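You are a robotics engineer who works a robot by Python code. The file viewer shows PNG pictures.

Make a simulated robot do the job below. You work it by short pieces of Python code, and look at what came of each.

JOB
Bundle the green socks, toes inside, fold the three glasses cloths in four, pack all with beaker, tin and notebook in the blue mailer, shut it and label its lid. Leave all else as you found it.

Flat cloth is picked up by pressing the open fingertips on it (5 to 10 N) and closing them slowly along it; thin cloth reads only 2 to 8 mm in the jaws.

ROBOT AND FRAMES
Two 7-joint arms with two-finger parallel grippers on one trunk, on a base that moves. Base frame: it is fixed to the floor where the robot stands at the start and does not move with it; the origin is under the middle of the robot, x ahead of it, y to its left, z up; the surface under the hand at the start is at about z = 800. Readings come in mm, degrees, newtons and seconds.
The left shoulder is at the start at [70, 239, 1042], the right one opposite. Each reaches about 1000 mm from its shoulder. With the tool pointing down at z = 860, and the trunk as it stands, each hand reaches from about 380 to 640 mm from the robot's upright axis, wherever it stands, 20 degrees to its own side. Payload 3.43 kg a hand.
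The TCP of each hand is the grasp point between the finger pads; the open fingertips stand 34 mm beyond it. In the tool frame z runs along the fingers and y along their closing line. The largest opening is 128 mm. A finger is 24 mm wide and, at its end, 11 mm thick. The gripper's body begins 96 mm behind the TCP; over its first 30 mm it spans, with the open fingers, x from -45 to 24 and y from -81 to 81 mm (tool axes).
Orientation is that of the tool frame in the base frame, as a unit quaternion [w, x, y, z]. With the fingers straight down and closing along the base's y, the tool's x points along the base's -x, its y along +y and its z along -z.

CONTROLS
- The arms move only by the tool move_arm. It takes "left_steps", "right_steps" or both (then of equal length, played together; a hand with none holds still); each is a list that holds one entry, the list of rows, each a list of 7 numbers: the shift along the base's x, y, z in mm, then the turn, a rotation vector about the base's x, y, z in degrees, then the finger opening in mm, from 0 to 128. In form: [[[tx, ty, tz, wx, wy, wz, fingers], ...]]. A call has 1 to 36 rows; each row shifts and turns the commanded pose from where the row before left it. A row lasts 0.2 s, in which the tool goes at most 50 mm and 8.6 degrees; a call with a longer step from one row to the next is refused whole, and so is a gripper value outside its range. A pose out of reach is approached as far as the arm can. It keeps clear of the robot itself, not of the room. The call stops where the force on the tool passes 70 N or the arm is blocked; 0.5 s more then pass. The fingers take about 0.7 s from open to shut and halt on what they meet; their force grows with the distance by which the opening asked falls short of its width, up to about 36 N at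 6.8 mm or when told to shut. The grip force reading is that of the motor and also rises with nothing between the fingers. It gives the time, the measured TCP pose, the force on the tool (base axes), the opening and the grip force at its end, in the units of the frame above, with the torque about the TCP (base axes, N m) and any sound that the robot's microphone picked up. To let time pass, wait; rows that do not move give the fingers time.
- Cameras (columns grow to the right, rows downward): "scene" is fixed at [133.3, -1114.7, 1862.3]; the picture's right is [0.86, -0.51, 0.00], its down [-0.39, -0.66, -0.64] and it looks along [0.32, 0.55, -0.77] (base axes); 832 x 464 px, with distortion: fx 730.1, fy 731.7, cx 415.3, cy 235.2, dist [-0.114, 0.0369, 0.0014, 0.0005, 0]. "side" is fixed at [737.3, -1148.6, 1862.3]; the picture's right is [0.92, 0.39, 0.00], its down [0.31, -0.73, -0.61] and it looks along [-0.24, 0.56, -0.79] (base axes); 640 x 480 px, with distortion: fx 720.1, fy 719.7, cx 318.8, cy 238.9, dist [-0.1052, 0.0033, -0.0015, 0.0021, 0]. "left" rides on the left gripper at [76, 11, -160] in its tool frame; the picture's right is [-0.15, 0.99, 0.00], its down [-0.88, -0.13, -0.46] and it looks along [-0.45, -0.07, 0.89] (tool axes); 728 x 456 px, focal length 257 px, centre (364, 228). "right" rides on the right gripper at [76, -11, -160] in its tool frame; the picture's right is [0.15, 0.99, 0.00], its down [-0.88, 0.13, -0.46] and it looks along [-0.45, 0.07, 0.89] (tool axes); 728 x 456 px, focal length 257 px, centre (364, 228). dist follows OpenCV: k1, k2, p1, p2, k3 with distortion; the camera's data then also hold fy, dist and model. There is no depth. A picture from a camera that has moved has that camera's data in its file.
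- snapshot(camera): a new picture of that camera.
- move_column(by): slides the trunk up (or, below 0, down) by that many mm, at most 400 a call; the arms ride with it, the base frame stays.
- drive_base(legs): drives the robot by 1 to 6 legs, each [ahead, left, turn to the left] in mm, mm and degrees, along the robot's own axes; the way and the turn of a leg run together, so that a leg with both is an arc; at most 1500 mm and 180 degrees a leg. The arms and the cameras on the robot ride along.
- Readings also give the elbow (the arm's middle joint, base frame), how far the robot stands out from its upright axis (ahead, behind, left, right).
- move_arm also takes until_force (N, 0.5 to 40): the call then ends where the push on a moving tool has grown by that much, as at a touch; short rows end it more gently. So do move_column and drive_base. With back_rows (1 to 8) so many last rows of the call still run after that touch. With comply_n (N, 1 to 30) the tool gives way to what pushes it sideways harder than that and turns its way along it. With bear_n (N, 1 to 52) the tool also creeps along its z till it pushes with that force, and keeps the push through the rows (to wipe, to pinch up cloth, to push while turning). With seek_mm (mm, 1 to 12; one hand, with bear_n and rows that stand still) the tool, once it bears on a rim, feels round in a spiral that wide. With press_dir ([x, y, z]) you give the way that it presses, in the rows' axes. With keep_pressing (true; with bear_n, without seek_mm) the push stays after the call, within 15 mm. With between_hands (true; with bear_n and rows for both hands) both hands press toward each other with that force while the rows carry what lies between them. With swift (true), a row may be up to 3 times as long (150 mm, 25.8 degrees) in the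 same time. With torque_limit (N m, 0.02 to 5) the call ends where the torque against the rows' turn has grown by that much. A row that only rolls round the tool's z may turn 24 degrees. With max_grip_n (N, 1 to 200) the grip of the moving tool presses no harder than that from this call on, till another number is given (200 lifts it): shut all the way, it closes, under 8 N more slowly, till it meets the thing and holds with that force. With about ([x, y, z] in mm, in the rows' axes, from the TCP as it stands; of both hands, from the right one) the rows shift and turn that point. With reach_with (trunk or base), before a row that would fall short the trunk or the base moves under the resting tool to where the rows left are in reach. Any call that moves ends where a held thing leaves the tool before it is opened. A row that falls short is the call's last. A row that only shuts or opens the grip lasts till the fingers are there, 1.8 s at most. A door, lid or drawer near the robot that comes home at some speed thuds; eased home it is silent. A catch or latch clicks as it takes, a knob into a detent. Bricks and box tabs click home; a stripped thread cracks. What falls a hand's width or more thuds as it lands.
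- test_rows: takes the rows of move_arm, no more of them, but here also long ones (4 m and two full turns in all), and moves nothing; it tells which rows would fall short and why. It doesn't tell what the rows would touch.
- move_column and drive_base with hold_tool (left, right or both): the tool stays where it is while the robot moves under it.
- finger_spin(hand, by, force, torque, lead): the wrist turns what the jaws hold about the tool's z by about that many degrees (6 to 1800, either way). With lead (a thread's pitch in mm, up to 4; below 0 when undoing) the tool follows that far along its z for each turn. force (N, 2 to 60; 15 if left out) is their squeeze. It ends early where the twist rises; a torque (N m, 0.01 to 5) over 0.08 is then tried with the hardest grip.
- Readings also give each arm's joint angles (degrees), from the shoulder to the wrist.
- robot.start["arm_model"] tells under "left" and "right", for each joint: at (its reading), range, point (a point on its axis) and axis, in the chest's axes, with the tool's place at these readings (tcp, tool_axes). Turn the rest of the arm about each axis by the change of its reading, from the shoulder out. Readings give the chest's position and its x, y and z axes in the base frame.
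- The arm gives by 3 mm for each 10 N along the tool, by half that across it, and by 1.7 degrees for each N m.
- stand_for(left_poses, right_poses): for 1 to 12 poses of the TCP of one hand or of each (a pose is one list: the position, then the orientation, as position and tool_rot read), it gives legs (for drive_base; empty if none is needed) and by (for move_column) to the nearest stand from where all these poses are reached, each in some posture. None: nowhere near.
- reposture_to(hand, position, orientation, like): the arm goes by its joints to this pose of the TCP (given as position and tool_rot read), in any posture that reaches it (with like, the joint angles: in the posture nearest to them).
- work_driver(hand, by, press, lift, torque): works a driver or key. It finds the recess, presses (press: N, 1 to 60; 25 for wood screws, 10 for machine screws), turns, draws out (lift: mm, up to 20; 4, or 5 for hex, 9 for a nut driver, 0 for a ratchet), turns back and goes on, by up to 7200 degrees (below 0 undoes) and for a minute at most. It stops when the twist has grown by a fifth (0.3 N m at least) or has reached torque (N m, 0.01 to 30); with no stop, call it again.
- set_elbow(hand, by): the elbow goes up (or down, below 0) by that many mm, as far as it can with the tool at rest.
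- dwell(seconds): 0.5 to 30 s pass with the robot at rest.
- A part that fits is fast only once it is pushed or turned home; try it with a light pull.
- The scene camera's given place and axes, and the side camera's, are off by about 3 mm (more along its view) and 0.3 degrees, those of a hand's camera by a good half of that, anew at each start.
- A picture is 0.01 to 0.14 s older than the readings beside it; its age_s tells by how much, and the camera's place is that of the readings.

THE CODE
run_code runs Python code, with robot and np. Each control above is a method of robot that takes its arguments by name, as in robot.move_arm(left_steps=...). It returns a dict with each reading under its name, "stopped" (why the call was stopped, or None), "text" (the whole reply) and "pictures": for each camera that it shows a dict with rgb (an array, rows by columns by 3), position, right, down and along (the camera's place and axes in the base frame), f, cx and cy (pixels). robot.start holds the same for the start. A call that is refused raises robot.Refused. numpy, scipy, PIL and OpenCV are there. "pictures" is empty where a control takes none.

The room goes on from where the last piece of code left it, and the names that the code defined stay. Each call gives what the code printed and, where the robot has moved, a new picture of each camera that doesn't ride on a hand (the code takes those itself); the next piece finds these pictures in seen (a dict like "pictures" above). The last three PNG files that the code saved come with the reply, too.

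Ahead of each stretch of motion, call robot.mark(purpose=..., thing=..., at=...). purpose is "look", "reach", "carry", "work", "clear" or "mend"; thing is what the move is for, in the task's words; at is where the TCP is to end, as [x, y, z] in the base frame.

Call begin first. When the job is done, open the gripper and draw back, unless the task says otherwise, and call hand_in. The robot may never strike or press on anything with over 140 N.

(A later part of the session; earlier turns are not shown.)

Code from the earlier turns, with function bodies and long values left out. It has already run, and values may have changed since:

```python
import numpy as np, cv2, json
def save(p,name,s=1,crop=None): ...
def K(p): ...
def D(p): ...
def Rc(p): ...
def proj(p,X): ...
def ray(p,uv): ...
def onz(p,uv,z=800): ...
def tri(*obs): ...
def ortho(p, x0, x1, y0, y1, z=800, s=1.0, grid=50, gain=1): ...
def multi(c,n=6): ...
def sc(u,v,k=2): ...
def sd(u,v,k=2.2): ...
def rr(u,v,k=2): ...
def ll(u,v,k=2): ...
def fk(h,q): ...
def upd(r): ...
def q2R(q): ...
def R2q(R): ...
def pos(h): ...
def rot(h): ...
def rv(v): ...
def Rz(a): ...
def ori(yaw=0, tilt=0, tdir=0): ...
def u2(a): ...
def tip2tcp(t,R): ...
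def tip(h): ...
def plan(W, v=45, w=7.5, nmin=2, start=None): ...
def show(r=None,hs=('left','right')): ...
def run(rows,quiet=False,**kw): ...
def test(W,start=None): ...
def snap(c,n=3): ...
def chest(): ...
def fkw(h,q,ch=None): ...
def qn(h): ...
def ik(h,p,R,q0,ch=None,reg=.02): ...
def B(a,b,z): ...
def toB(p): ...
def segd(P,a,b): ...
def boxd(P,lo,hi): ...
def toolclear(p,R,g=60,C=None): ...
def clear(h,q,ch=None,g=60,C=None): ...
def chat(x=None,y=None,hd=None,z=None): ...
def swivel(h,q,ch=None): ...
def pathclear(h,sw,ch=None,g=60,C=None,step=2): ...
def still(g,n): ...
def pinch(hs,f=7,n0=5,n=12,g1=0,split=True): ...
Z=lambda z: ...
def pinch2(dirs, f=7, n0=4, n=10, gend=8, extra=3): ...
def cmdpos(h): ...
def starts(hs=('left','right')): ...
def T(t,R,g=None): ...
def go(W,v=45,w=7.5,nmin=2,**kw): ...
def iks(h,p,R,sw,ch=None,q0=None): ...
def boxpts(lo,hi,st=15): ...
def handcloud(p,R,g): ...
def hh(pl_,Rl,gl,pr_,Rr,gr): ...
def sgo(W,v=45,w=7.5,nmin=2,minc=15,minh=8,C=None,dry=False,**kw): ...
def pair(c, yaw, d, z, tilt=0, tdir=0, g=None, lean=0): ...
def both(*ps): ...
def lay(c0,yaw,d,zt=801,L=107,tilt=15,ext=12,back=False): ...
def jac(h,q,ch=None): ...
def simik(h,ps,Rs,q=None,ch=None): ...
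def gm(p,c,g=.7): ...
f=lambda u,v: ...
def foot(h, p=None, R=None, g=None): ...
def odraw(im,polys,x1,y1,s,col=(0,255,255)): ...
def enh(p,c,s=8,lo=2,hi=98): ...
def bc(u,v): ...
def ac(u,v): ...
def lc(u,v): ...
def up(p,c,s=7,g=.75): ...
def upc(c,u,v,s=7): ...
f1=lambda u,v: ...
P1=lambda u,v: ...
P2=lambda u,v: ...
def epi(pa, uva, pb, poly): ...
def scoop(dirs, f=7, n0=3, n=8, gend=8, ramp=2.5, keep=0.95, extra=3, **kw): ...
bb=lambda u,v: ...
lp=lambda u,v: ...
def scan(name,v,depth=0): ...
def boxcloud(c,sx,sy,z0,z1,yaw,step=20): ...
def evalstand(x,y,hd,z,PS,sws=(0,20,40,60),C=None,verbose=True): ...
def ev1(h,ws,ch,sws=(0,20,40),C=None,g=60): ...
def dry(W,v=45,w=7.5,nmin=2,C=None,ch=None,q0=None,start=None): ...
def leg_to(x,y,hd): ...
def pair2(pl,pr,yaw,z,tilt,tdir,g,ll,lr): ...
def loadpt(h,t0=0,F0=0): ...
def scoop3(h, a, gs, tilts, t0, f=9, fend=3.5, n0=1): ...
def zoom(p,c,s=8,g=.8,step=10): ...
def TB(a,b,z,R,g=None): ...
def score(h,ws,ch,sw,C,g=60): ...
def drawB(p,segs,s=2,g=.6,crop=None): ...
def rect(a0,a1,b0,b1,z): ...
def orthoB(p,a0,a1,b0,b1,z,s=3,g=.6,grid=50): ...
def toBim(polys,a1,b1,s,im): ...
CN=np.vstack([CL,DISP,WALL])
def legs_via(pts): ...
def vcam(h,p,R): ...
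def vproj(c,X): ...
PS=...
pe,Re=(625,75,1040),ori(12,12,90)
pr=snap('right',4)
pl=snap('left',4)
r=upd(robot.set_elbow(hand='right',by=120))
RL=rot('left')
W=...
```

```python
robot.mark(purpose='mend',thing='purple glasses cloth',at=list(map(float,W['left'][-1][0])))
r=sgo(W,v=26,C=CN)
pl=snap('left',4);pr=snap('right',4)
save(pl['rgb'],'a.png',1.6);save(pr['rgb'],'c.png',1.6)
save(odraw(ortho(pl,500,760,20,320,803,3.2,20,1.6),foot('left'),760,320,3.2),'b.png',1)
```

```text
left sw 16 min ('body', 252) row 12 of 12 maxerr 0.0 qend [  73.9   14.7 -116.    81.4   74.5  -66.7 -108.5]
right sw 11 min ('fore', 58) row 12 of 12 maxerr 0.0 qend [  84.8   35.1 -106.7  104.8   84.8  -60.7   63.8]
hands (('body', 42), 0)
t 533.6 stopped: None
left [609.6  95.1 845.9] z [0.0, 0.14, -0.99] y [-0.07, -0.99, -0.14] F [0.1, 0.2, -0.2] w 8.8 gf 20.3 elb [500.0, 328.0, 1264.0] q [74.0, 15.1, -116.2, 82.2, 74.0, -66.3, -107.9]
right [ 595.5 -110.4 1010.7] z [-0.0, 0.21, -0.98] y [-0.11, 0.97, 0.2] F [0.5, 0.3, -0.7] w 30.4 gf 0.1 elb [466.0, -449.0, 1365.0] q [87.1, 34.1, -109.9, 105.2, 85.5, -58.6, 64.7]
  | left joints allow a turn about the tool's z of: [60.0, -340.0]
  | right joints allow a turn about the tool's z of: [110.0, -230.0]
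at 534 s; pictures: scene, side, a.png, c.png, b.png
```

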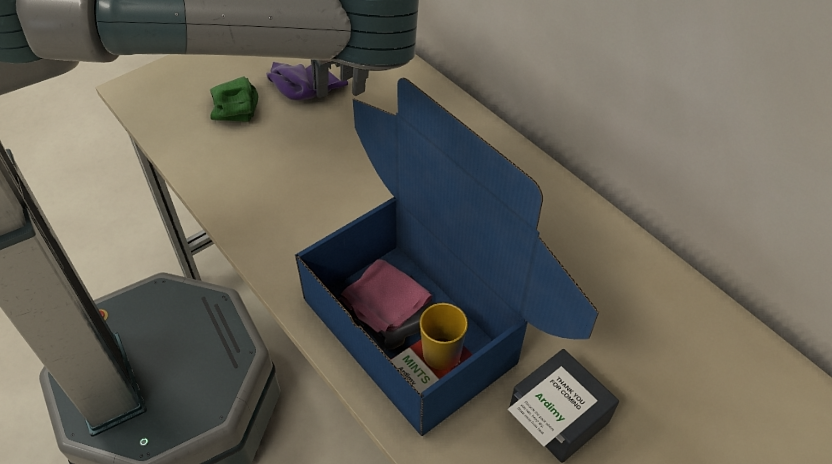

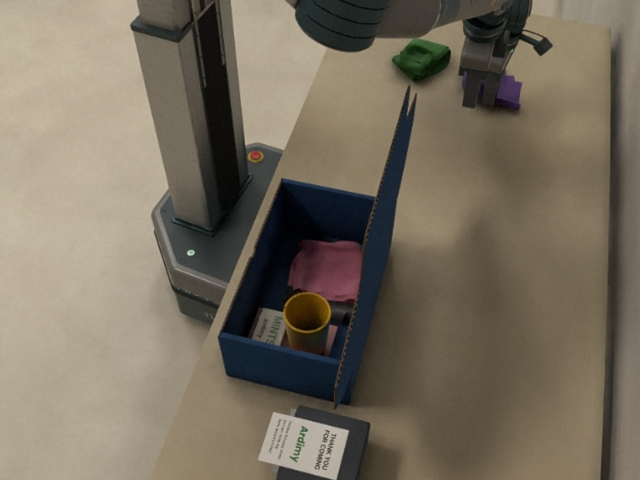

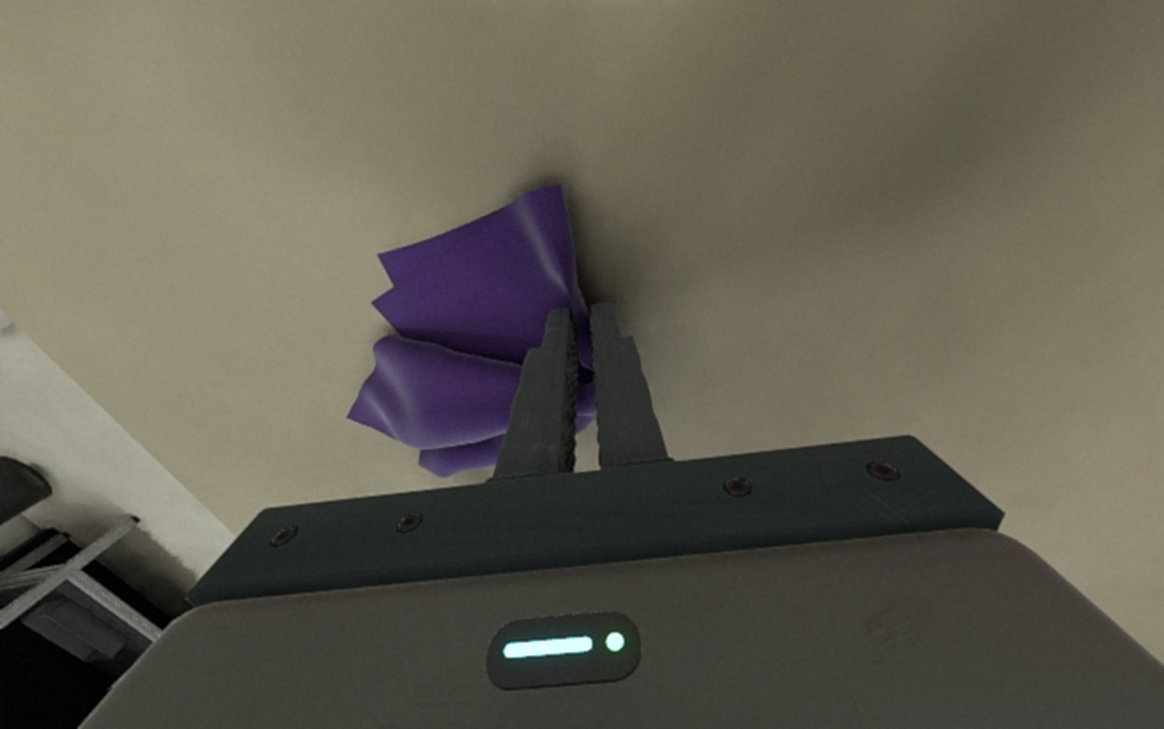

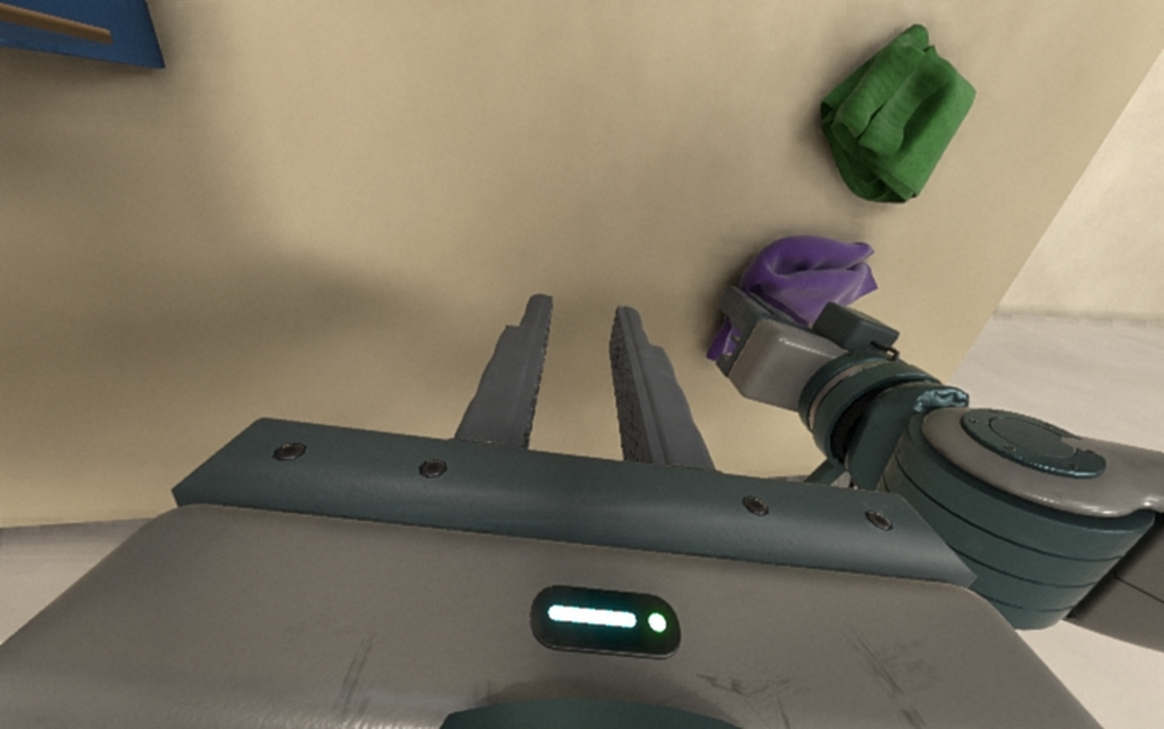

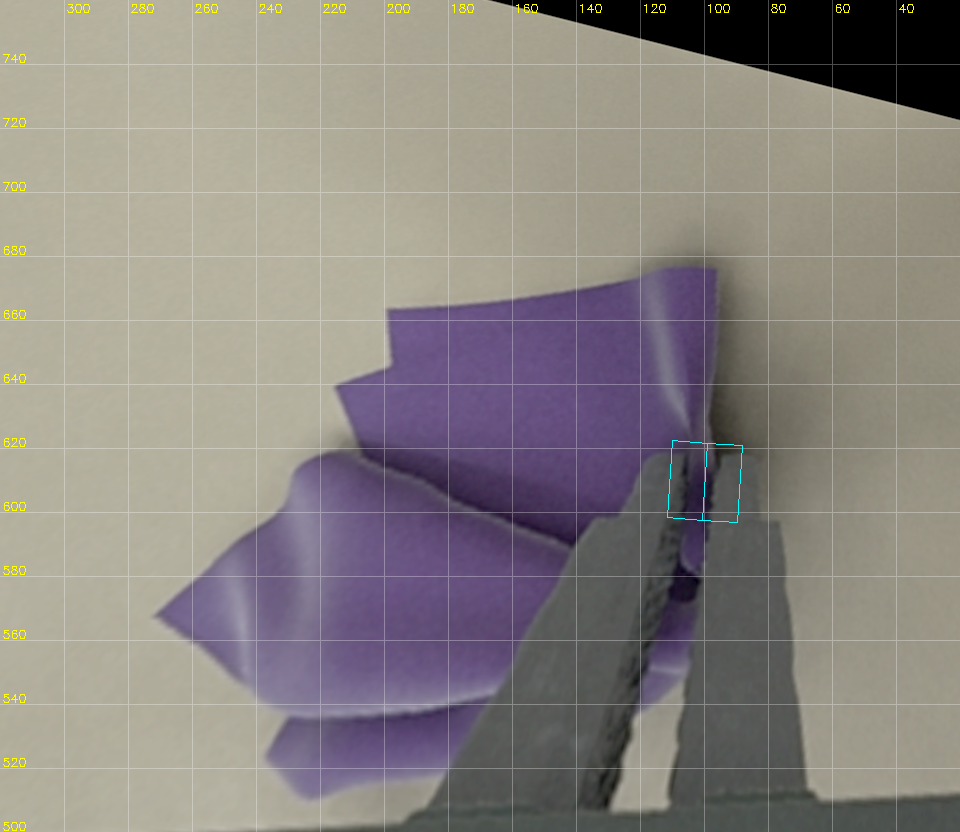

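```python
pl=snap('left',12)
def stretch(im,lo=1,hi=60):
    g=cv2.cvtColor(np.clip(im,0,255).astype(np.float32),cv2.COLOR_RGB2GRAY);a,b=np.percentile(g,[lo,hi]);return np.clip((g-a)/(b-a)*255,0,255).astype(np.uint8)
c=np.asarray(pl['rgb'])[105:305,205:375].astype(np.float32)
big=cv2.resize(c,None,fx=5.5,fy=5.5,interpolation=cv2.INTER_CUBIC)
save(np.dstack([stretch(big,0.3,42)]*3),'a.png',1)
save(zoom(pr,(430,130,570,240),7,0.6,10),'b.png',1)
ps=snap('scene',6);save(zoom(ps,(255,50,355,110),10,0.6,10),'c.png',1)
```

```text
at 534 s; pictures: a.png, b.png, c.png
```

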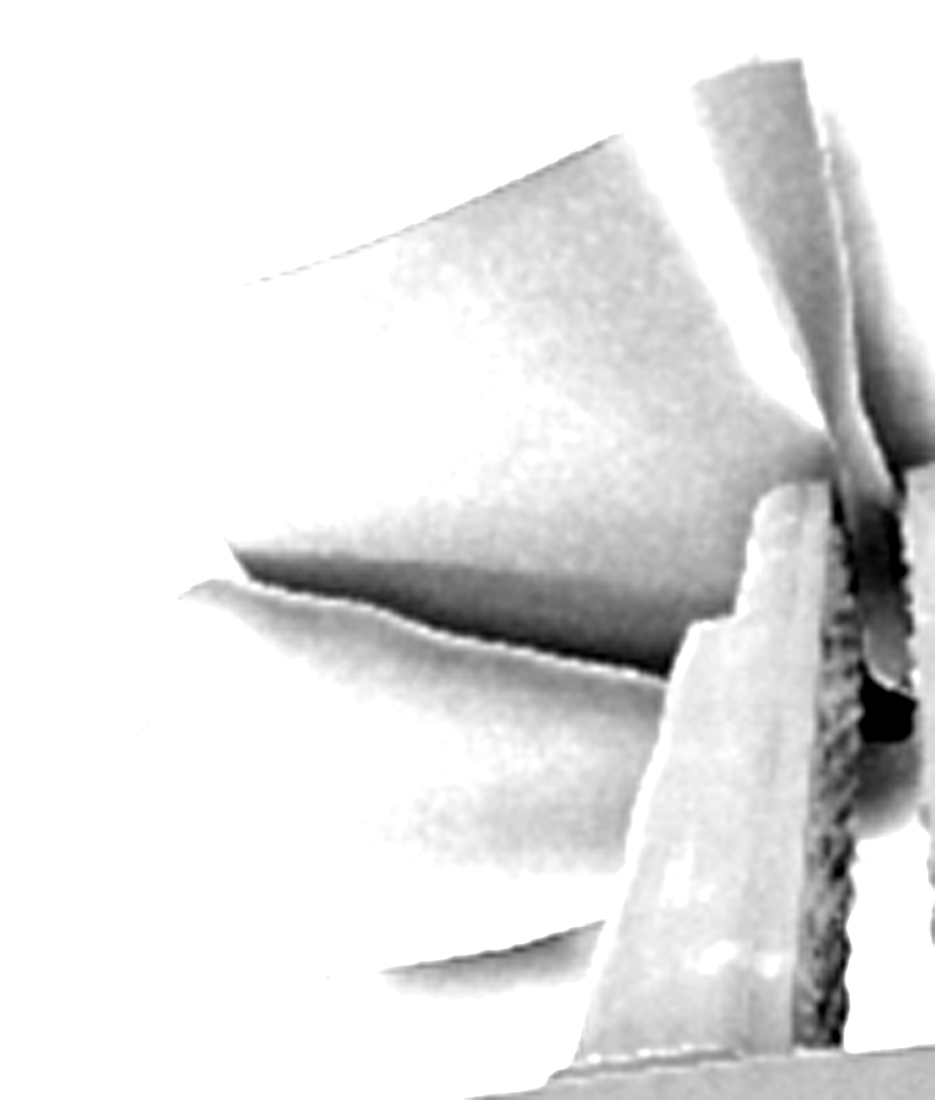

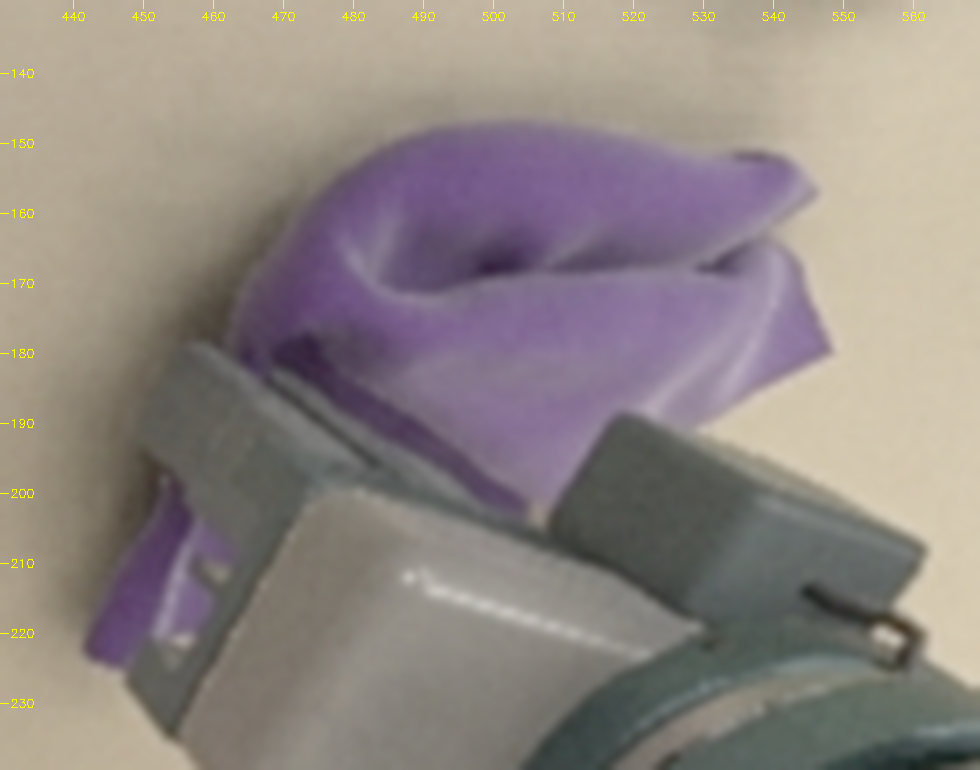

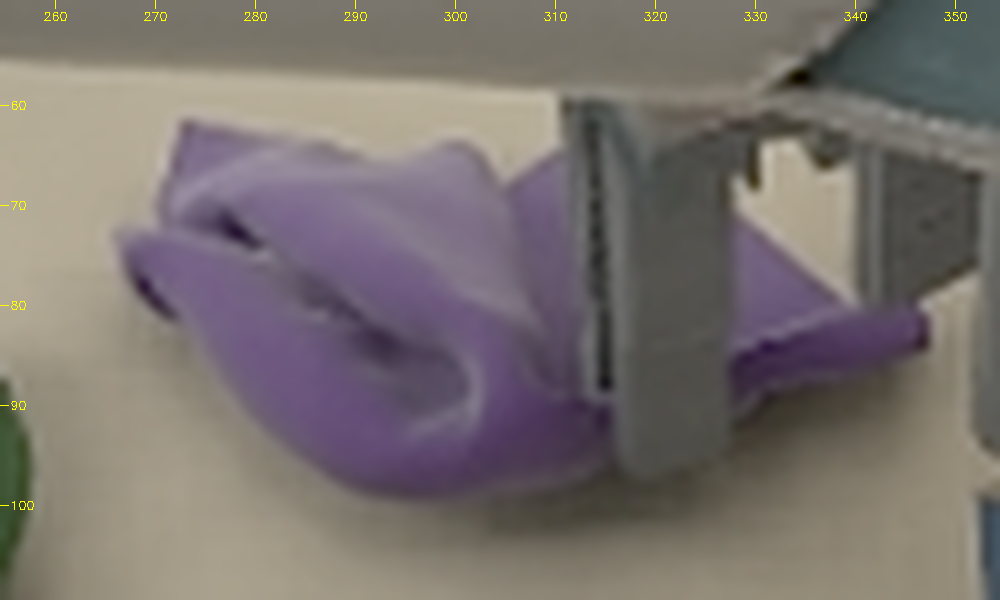

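```python
pl=snap('left',30)
A=np.asarray(pl['rgb']).astype(np.float32)
c=A[125:230,222:350]
big=cv2.resize(c,None,fx=8,fy=8,interpolation=cv2.INTER_CUBIC)
g=big.mean(2);m=big[...,2]>big[...,1]+15
a,b=np.percentile(g[m],[10,90]);print(a,b)
save(np.dstack([np.clip((g-a)/(b-a)*255,0,255).astype(np.uint8)]*3),'a.png',1)
hp=g-cv2.GaussianBlur(g,(0,0),20)
save(np.dstack([np.clip(128+hp*45,0,255).astype(np.uint8)]*3),'b.png',1)
```

```text
39.46311798095703 69.1393035888672
at 534 s; pictures: a.png, b.png
```

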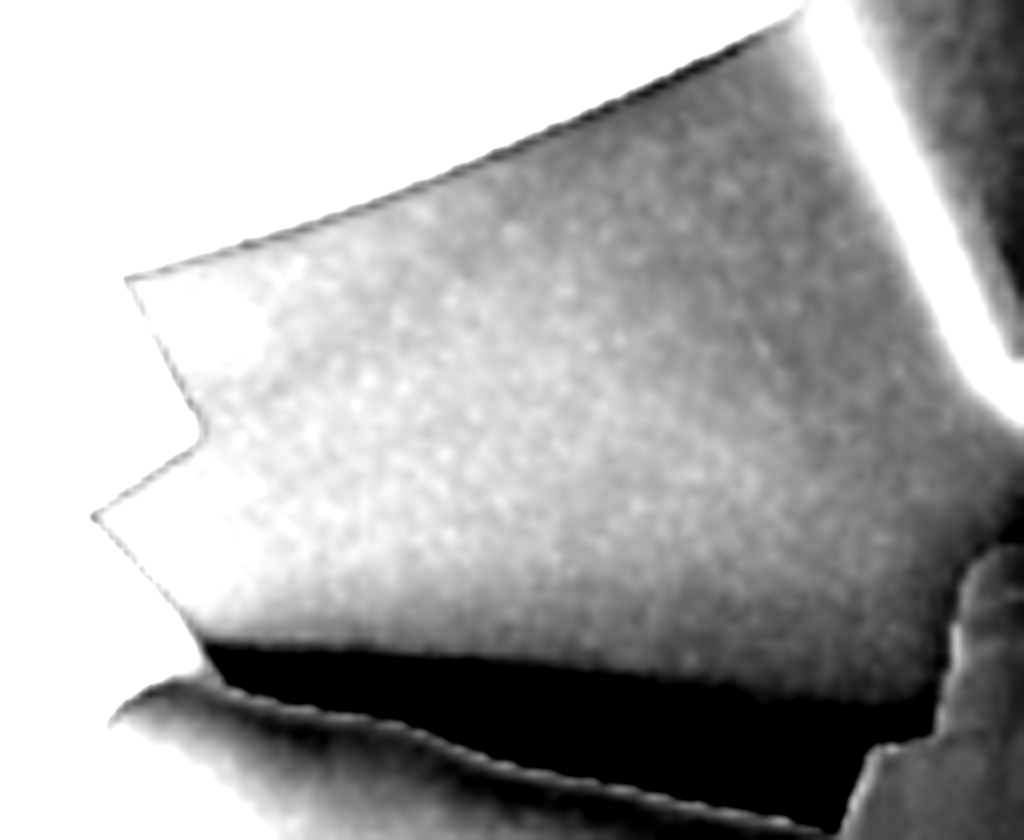

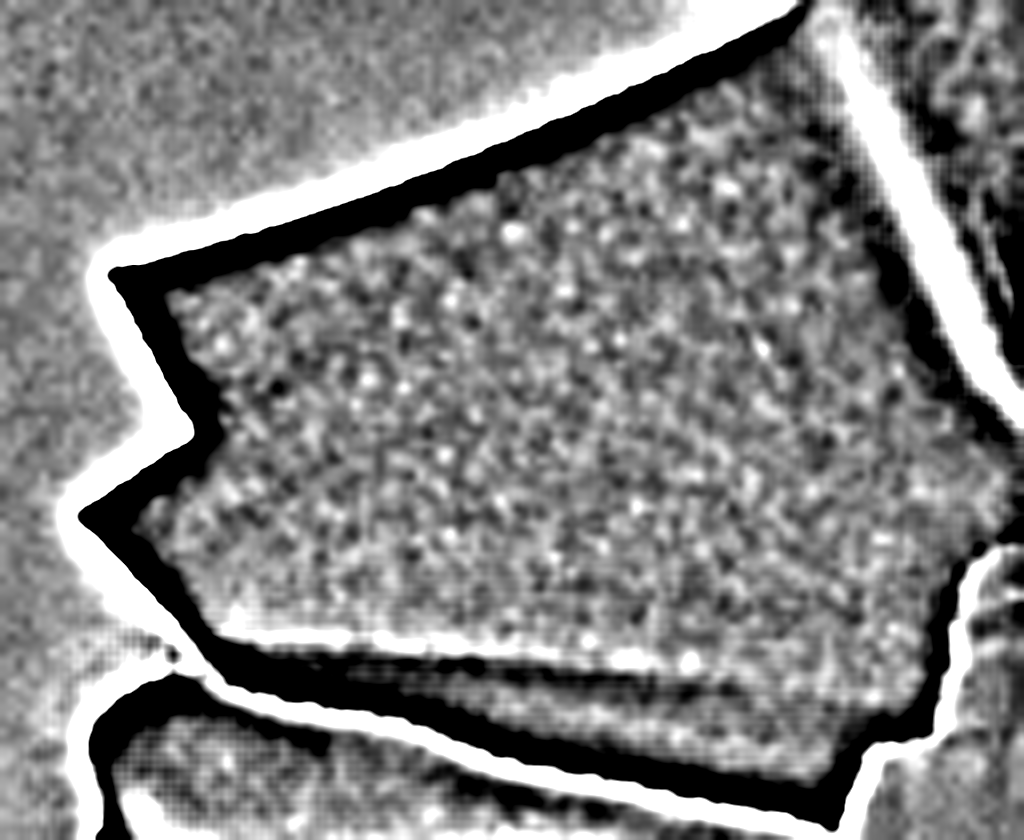

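```python
print(tri((pl,(216.5,261)),(pr,(548.3,179.8))))
print(onz(pl,(232.5,189),803),onz(pl,(236.5,159),802))
# release and approach
t0=tip('left');
Wl=[T(t0+[0,-9,2],ori(-184,6,90),30),T(t0+[0,-6,50],ori(-180,0,0),32),T((590,180,900),ori(-120),36),T((563,255,850),ori(-51),38)]
Wr=[(pos('right')+[0,1,0],ori(10,12,90),30),((598,-100,1005),ori(25,10,90),30),((610,-50,980),ori(90,6,90),32),((620,20,950),ori(160,4,90),34)]
W={'left':Wl,'right':Wr}
print(sgo(W,C=CN,dry=True));print(dry(W,C=CN))
ev1('right',{'D':T((637,205,803),ori(200)),'D2':T((637,205,803),ori(200,5,45))},chat(),sws=(0,15),C=CN)
```

```text
(array([565.5, 274.8, 798.4]), [1.4, 0.9])
[639.3 214.7 803. ] [663.  199.2 802. ]
left sw 16 min ('body', 252) row 0 of 22 maxerr 0.0 qend [  73.9   42.4 -111.5  102.    69.4  -62.    16.5]
right sw 14 min ('fore', 62) row 6 of 22 maxerr 0.0 qend [  82.    11.4 -111.4   85.7   84.3  -62.6  -83.6]
hands (('body', 40), 6)
True
left N 22 min (('body', 250), 1) sw 16->9 qend [  68.   44. -102.  102.   67.  -68.   14.] margin [92. 38. 31. 41. 88. 46. 63.]
right N 22 min (('body', 65), 0) sw 14->18 qend [  85.   10. -115.   86.   87.  -60.  -83.] margin [83. 33. 32. 39. 77. 55. 89.]
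{'left': array([  68. ,   44. , -102.2,  102.5,   66.9,  -67.6,   14.2]), 'right': array([  84.6,   10.4, -115.2,   86.2,   86.9,  -59.6,  -82.8])}
right 0 D:ERR4 fo209(28,-144) D2:up177(39,-136)
right 15 D:ERR6 fo211(29,-142) D2:up196(39,-135)
at 534 s; pictures: scene, side
```

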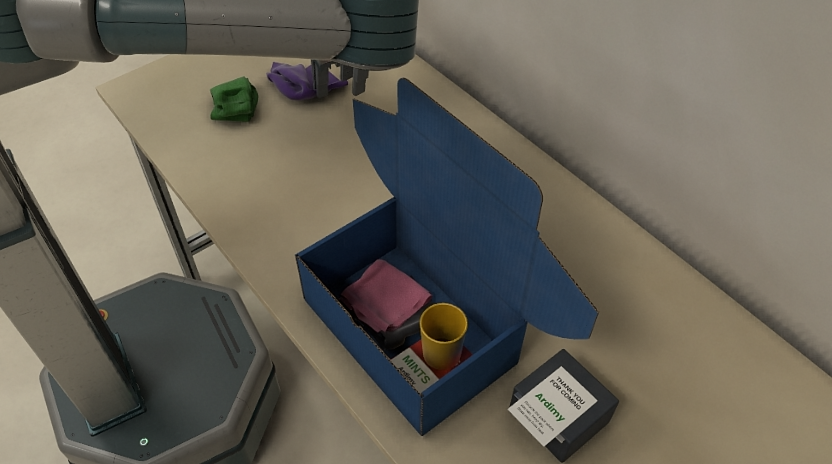

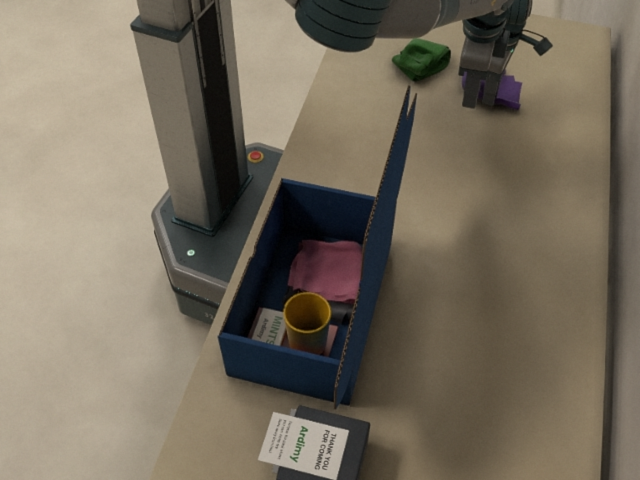

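```python
W={'left':[T((609,52,810),ori(-184,2,90))],'right':[((597,-135,1010),ori(20,12,90),30)]}
robot.mark(purpose='mend',thing='purple glasses cloth',at=list(map(float,W['left'][-1][0])))
r=sgo(W,v=18,C=CN)
pl=snap('left',4)
save(odraw(ortho(pl,490,720,0,280,803,3.5,20,1.6),foot('left'),720,280,3.5),'b.png',1)
```

```text
left sw 16 min ('body', 225) row 4 of 4 maxerr 0.0 qend [  73.9   12.3 -116.6   79.9   77.   -60.5 -108.5]
right sw 14 min ('fore', 62) row 4 of 4 maxerr 0.0 qend [  86.6   37.1 -109.7  104.8   86.3  -58.5   47.2]
hands (('body', 58), 2)
t 534.8 stopped: None
left [609.6  50.4 844.2] z [0.0, 0.04, -1.0] y [-0.07, -1.0, -0.04] F [-0.7, 0.8, -0.1] w 8.8 gf 20.7 elb [498.0, 316.0, 1252.0] q [72.2, 13.5, -113.1, 80.7, 74.3, -63.0, -108.6]
right [ 597.2 -135.1 1010.1] z [-0.0, 0.21, -0.98] y [-0.34, 0.92, 0.2] F [0.8, 0.9, -1.0] w 30.4 gf 0.0 elb [454.0, -468.0, 1365.0] q [87.0, 37.2, -109.9, 105.5, 86.2, -58.3, 48.0]
  | left joints allow a turn about the tool's z of: [60.0, -330.0]
  | right joints allow a turn about the tool's z of: [120.0, -220.0]
at 535 s; pictures: scene, side, b.png
```

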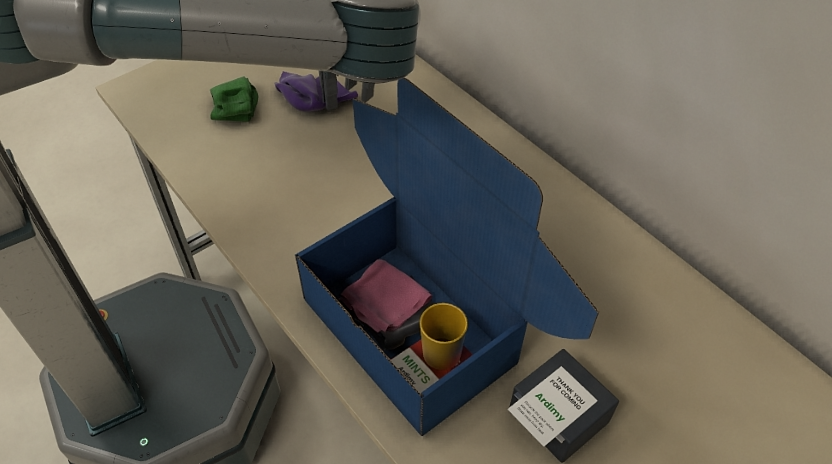

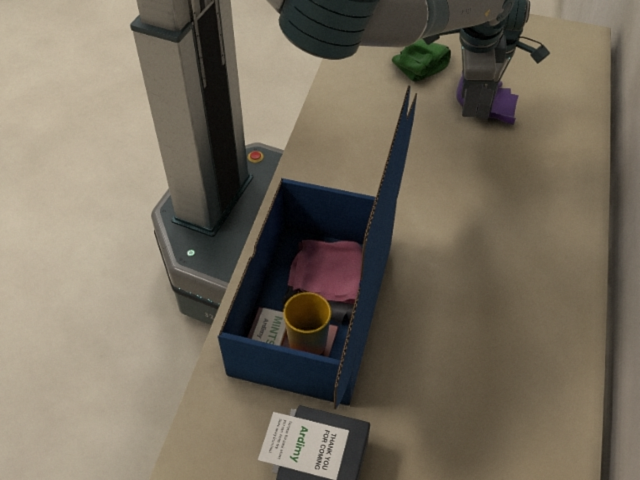

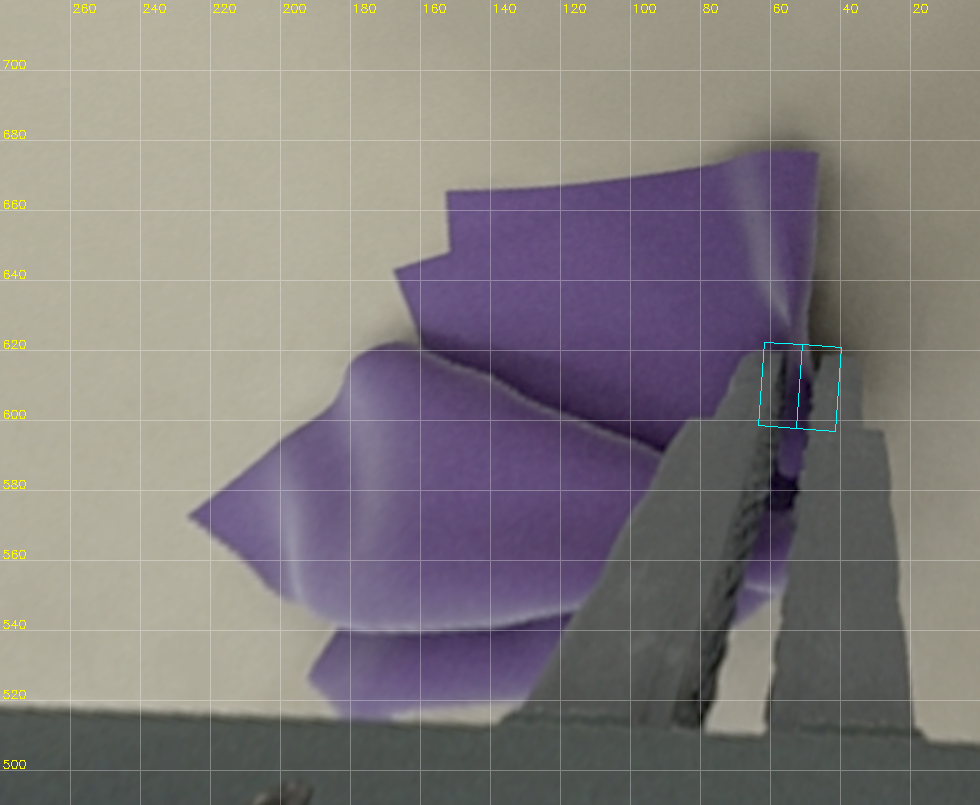

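```python
t0=tip('left');
robot.mark(purpose='mend',thing='purple glasses cloth',at=[575,211,880])
r=run(plan({'left':[T(t0+[0,-9,2],ori(-184,2,90),30)]},v=5,w=2,nmin=3,start=starts()),quiet=True)
Wl=[T(t0+[0,-6,50],ori(-180,0,0),32),T((592,140,890),ori(-120),32),T((575,211,848),ori(-51),32)]
Wr=[((598,-130,1005),ori(35,10,90),30),((610,-90,980),ori(95,6,90),30),((625,-10,945),ori(160,4,90),30)]
W={'left':Wl,'right':Wr}
dry(W,C=CN);r=sgo(W,C=CN)
pl=snap('left',4);pr=snap('right',4)
save(odraw(ortho(pl,490,720,0,280,803,3.5,20,1.6),foot('left'),720,280,3.5),'a.png',1)
save(odraw(ortho(pr,490,720,0,280,803,3.5,20,1.6),foot('left'),720,280,3.5),'b.png',1)
save(pl['rgb'],'c.png',1.6)
```

```text
left N 21 min (('body', 216), 0) sw 12->6 qend [  67.   39. -100.  100.   67.  -70.   16.] margin [93. 36. 34. 44. 87. 45. 64.]
right N 21 min (('cam', 59), 4) sw 14->18 qend [  84.   14. -115.   87.   86.  -59.  -85.] margin [83. 37. 32. 38. 78. 55. 87.]
left sw 12 min ('body', 216) row 0 of 21 maxerr 0.0 qend [  71.8   37.3 -107.9   99.3   69.1  -64.8   18.4]
right sw 14 min ('fore', 52) row 10 of 21 maxerr 0.0 qend [  81.6   14.8 -111.4   86.8   83.6  -62.3  -85.7]
hands (('body', 42), 4)
t 541.1 stopped: None
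left [575.5 211.7 881.5] z [0.0, -0.0, -1.0] y [0.78, 0.63, -0.0] F [0.6, 0.0, 0.6] w 30.4 gf 0.1 elb [426.0, 488.0, 1253.0] q [68.2, 38.7, -101.9, 100.2, 67.2, -68.5, 16.9]
right [625.1  -9.3 945.5] z [0.0, 0.07, -1.0] y [-0.34, -0.94, -0.07] F [0.3, -0.1, -0.6] w 30.4 gf 0.0 elb [515.0, -310.0, 1338.0] q [84.7, 14.0, -115.4, 87.9, 86.2, -59.1, -84.6]
  | left joints allow a turn about the tool's z of: [200.0, -200.0]
  | right joints allow a turn about the tool's z of: [260.0, -80.0]
at 541 s; pictures: scene, side, a.png, b.png, c.png
```

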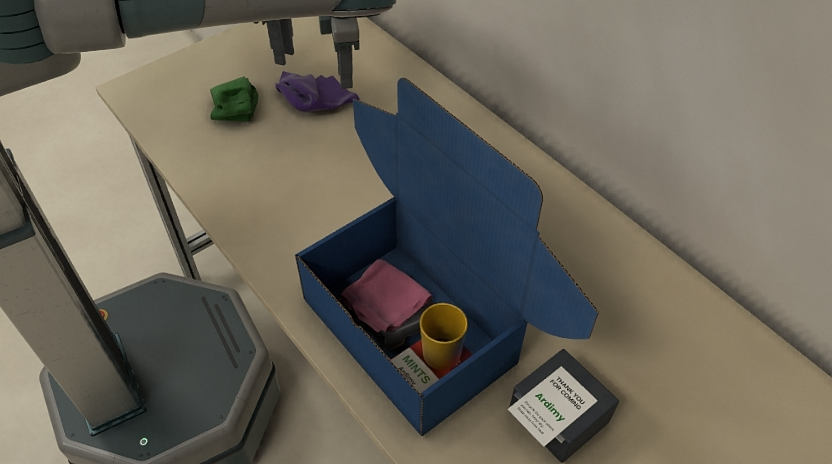

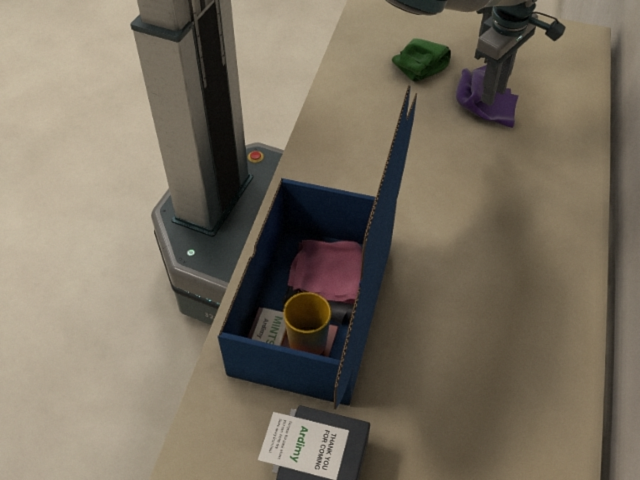

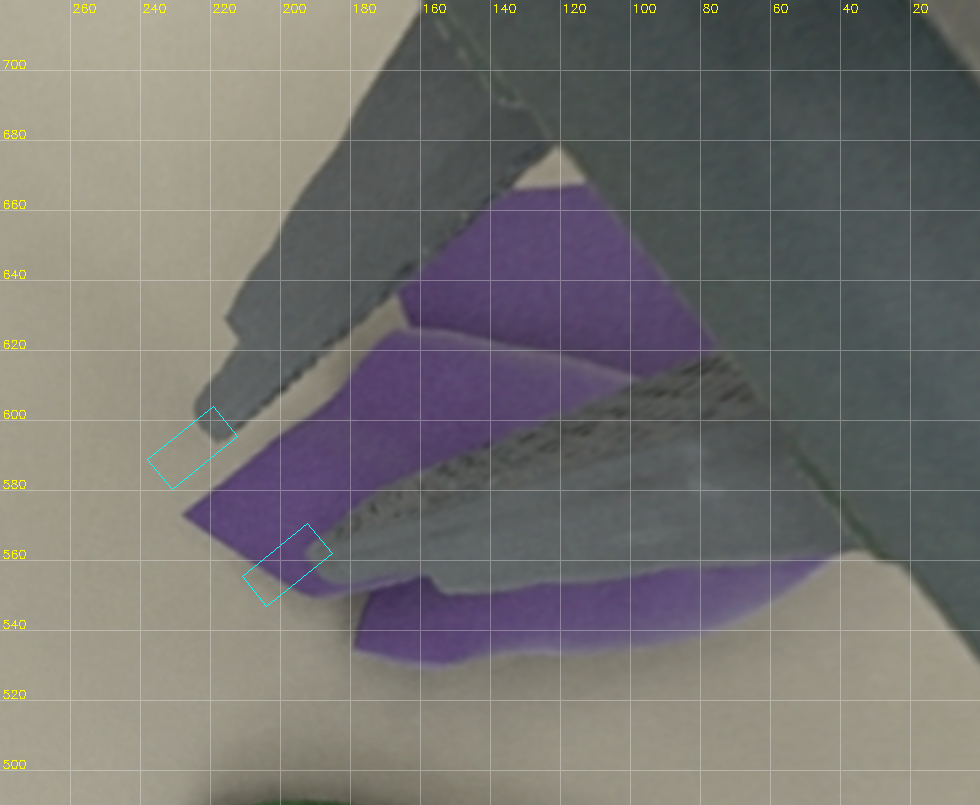

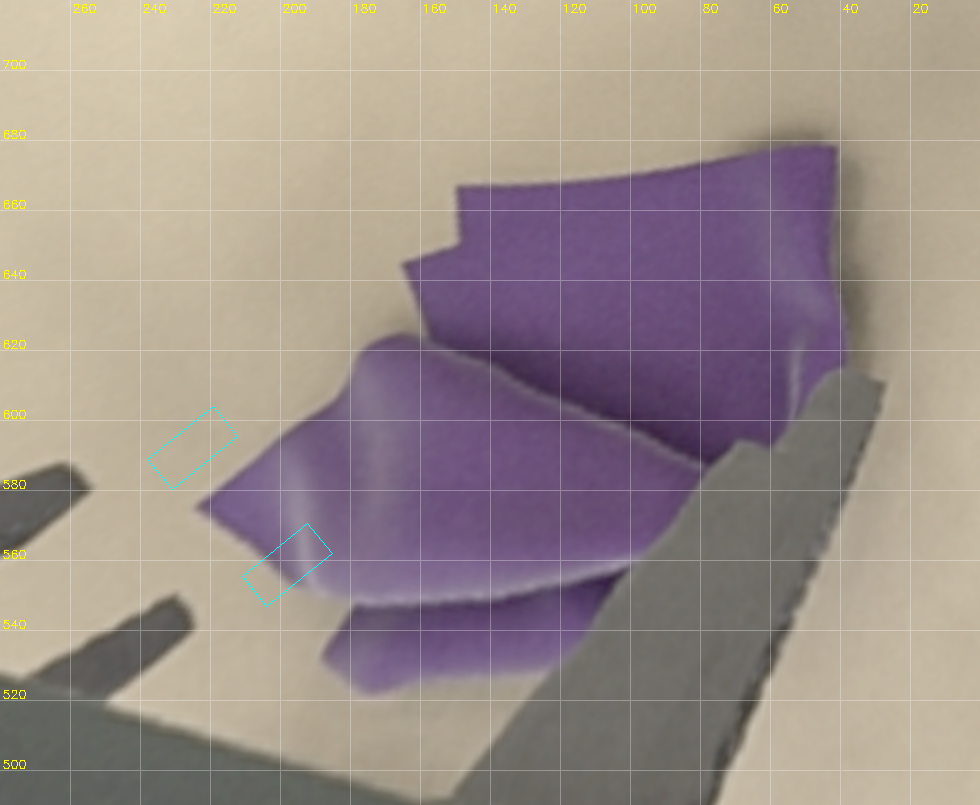

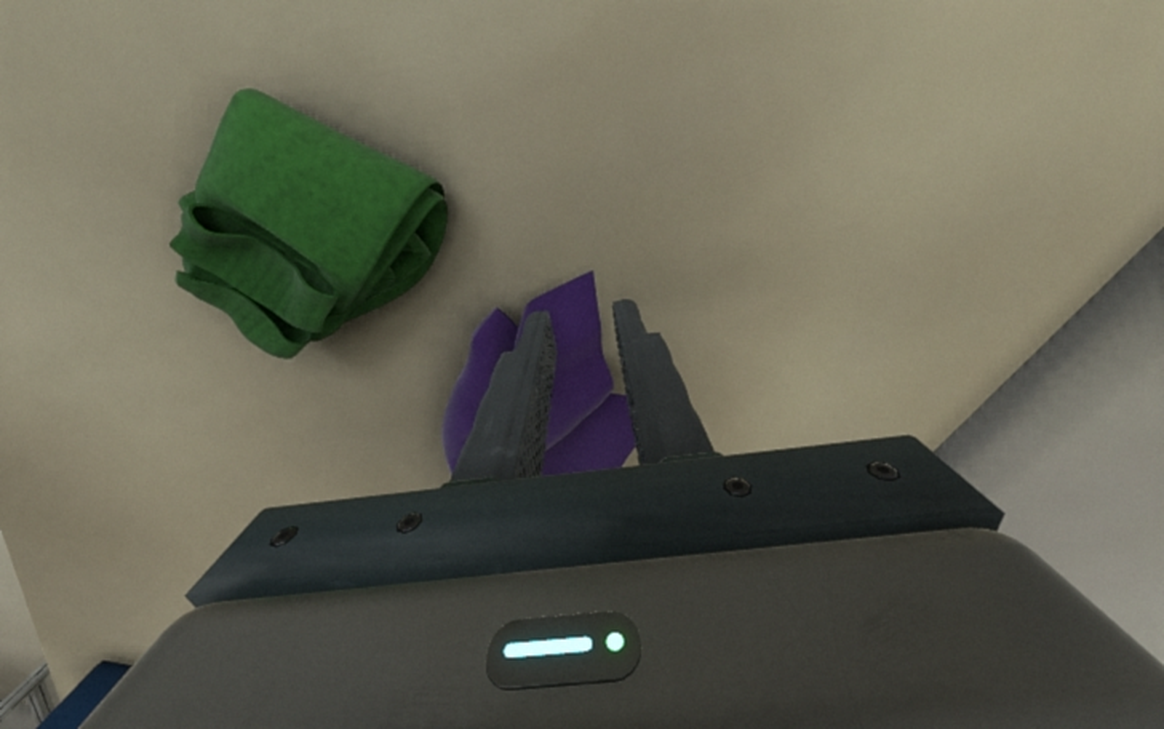

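```python
robot.mark(purpose='mend',thing='purple glasses cloth',at=[581,208,835])
r=sgo({'left':[T((580.5,208.3,825),ori(-51,1.2,-141),30),T((580.8,208.3,804),ori(-51,1.2,-141),30)]},v=16,C=CN,quiet=True)
r=run({'left':scoop3('left',-141,[27,24,21,18,15,12,9],[1.3,1.45,1.6,1.8,2.1,2.4,2.7],1.2,n0=3)},bear_n=7,quiet=True)
r=run({'left':scoop3('left',-141,[5,0,0],[2.7,2.7,2.7],2.7,n0=0)},bear_n=2.5)
pl=snap('left',4);pr=snap('right',4)
save(odraw(ortho(pr,490,720,0,280,803,3.5,20,1.6),foot('left'),720,280,3.5),'b.png',1)
save(zoom(pl,(290,140,440,280),6,0.6),'c.png',1)
```

```text
left sw 7 min ('body', 379) row 2 of 4 maxerr 0.0 qend [  64.4   35.7 -101.8   92.6   67.2  -65.3   13.3]
hands (('body', 74), 2)
t 546.1 stopped: None
left [573.7 200.4 835.3] z [-0.03, -0.03, -1.0] y [0.78, 0.63, -0.04] F [0.2, 0.8, 2.6] w 2.1 gf 15.2 elb [425.0, 469.0, 1224.0] q [63.8, 35.8, -101.5, 93.7, 67.2, -65.2, 13.9]
  | left joints allow a turn about the tool's z of: [190.0, -220.0]
at 546 s; pictures: scene, side, b.png, c.png
```

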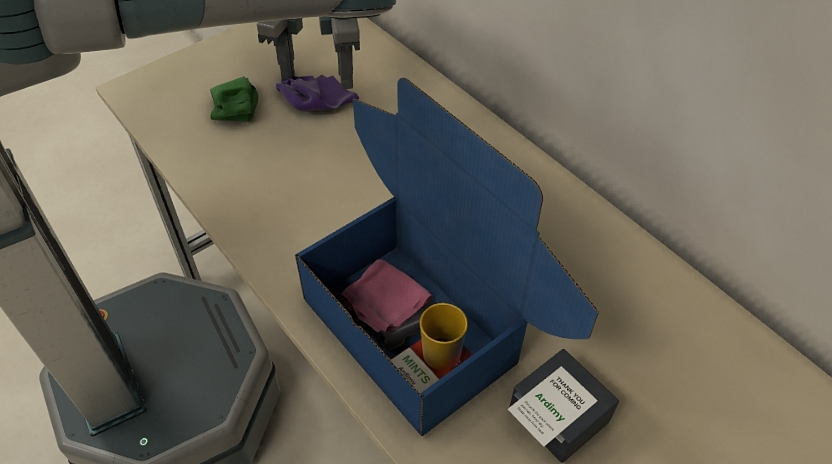

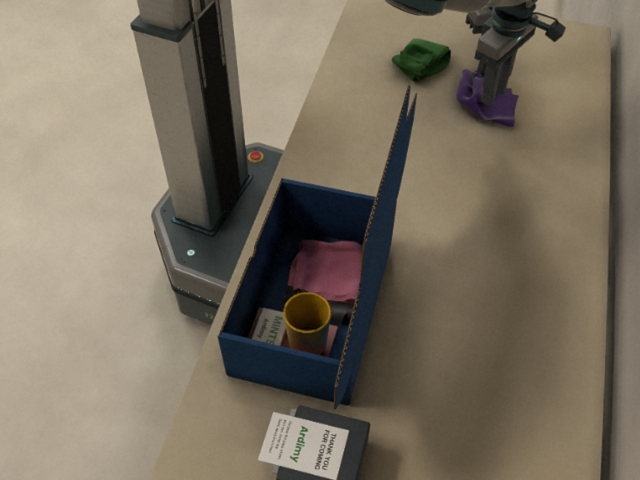

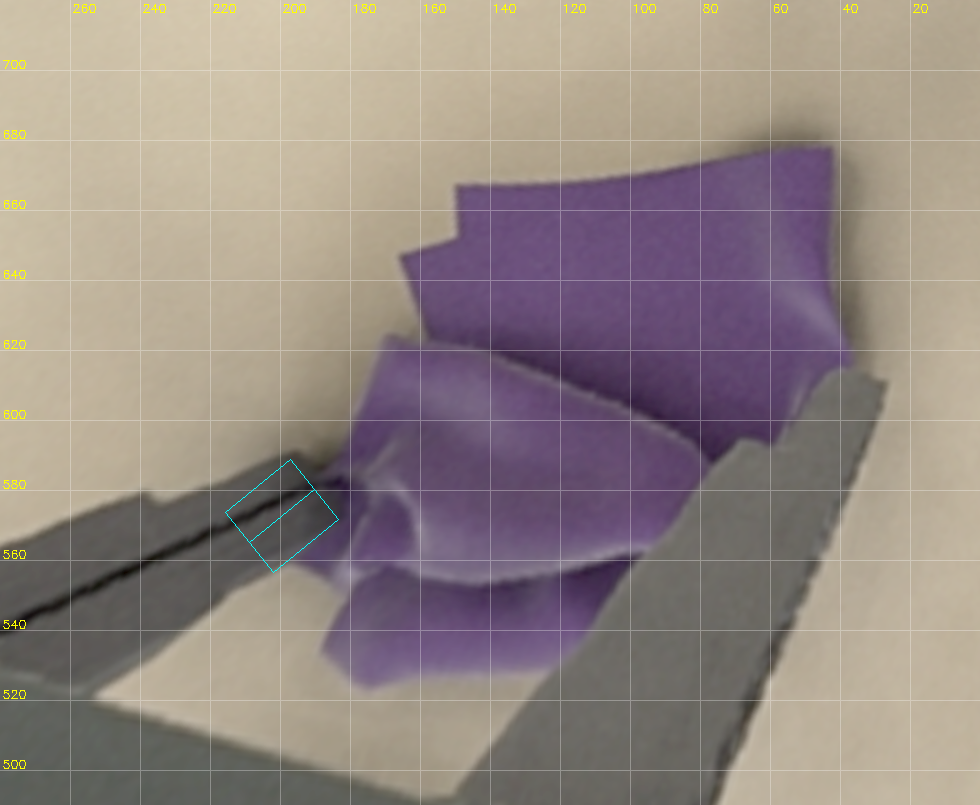

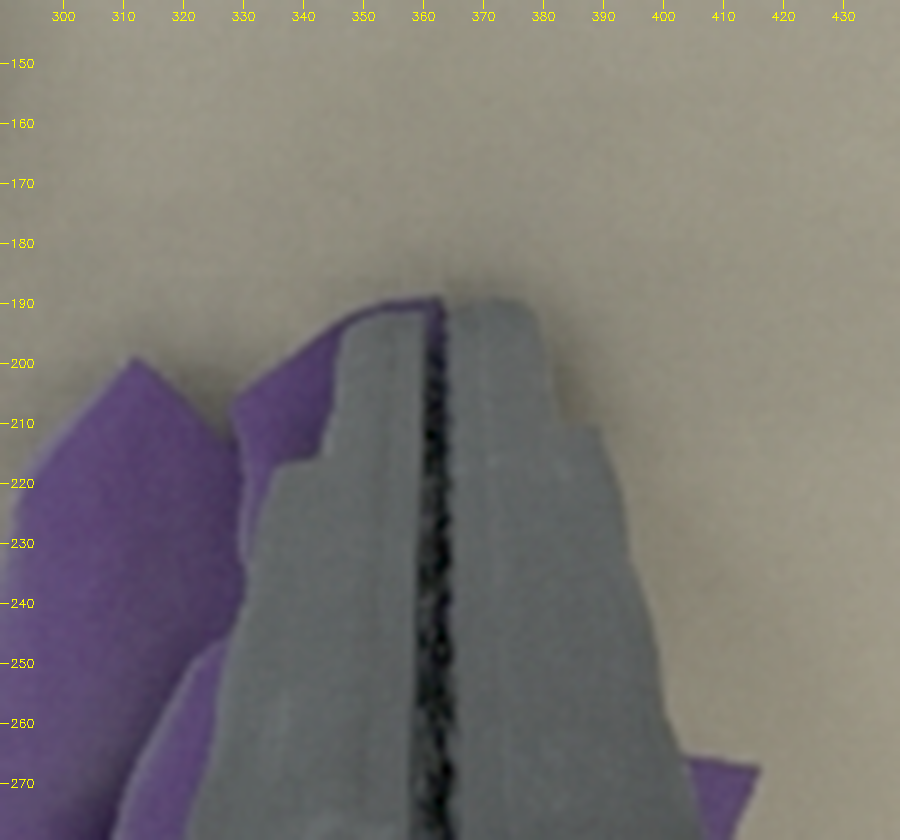

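```python
robot_D=T((635.5,157,803),ori(200,1.2,-70),30)
for t,yaw,lean,td in [((480,195,865),-40,12,-15),((490,205,860),-51,15,-25),((490,205,860),-51,22,-25),((500,215,860),-60,25,-30),((485,200,862),-45,18,-20)]:
    w=T(t,ori(yaw,lean,td))
    print(t,yaw,lean,round(np.linalg.norm(np.array(t)-[610,52,803])),hh(w[0],w[1],0,robot_D[0],robot_D[1],30),hh(w[0],w[1],0,robot_D[0]+[0,0,50],robot_D[1],30))
ev1('right',{'D':robot_D},chat(),sws=(0,15),C=CN)
```

```text
(480, 195, 865) -40 12 203 ('body', 24) ('body', 25)
(490, 205, 860) -51 15 203 ('body', 17) ('body', 18)
(490, 205, 860) -51 22 203 ('body', 35) ('body', 35)
(500, 215, 860) -60 25 205 ('body', 33) ('body', 33)
(485, 200, 862) -45 18 203 ('body', 32) ('body', 32)
right 0 D:fo153(43,-136)
right 15 D:fo175(43,-136)
at 546 s; pictures: none, as the robot has not moved
```

```python
W={'left':[T((555,203,835),ori(-50,5,-25)),T((518,202,858),ori(-47,12,-20)),T((487,200,864),ori(-45,18,-20))],
   'right':[((628,15,935),ori(170,3,90),30),T((634,90,880),ori(187),30),T((636,152,848),ori(200,1.2,-70),30)]}
robot.mark(purpose='mend',thing='purple glasses cloth',at=[636,152,882])
dry(W,C=CN,v=28);r=sgo(W,v=28,C=CN)
pl=snap('left',4);pr=snap('right',8)
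save(odraw(ortho(pr,490,720,0,280,803,3.5,20,1.6),foot('right'),720,280,3.5),'b.png',1)
save(pl['rgb'],'c.png',1.6);save(pr['rgb'],'a.png',1.6)
```

```text
left N 8 min (('body', 374), 0) sw 7->5 qend [  58.   49. -101.  127.   33.  -70.   46.] margin [105.  59.  45.  17.  97.  45. 126.]
right N 8 min (('fore', 89), 0) sw 19->15 qend [  75.  -13. -116.   54.   90.  -64. -131.] margin [85. 10. 31. 52. 74. 51. 41.]
left sw 7 min ('body', 372) row 0 of 8 maxerr 0.0 qend [  59.7   48.3 -103.8  126.7   32.9  -68.8   47.2]
right sw 19 min ('fore', 87) row 0 of 8 maxerr 0.0 qend [  76.1  -13.2 -118.8   53.    93.4  -62.3 -131.4]
hands (('body', 34), 8)
t 548.3 stopped: None
left [476.3 203.5 896.1] z [0.29, -0.11, -0.95] y [0.69, 0.71, 0.13] F [0.7, 0.6, 0.2] w 2.1 gf 15.2 elb [355.0, 547.0, 1222.0] q [57.6, 48.9, -101.5, 127.3, 32.4, -69.7, 46.0]
right [635.3 153.2 881.5] z [0.0, -0.02, -1.0] y [0.34, -0.94, 0.02] F [0.7, -0.2, -0.7] w 30.4 gf 0.0 elb [490.0, -114.0, 1268.0] q [74.6, -12.4, -114.9, 53.5, 89.1, -64.9, -130.4]
  | left joints allow a turn about the tool's z of: [250.0, -220.0]
  | right joints allow a turn about the tool's z of: [300.0, -40.0]
at 548 s; pictures: scene, side, b.png, c.png, a.png
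```

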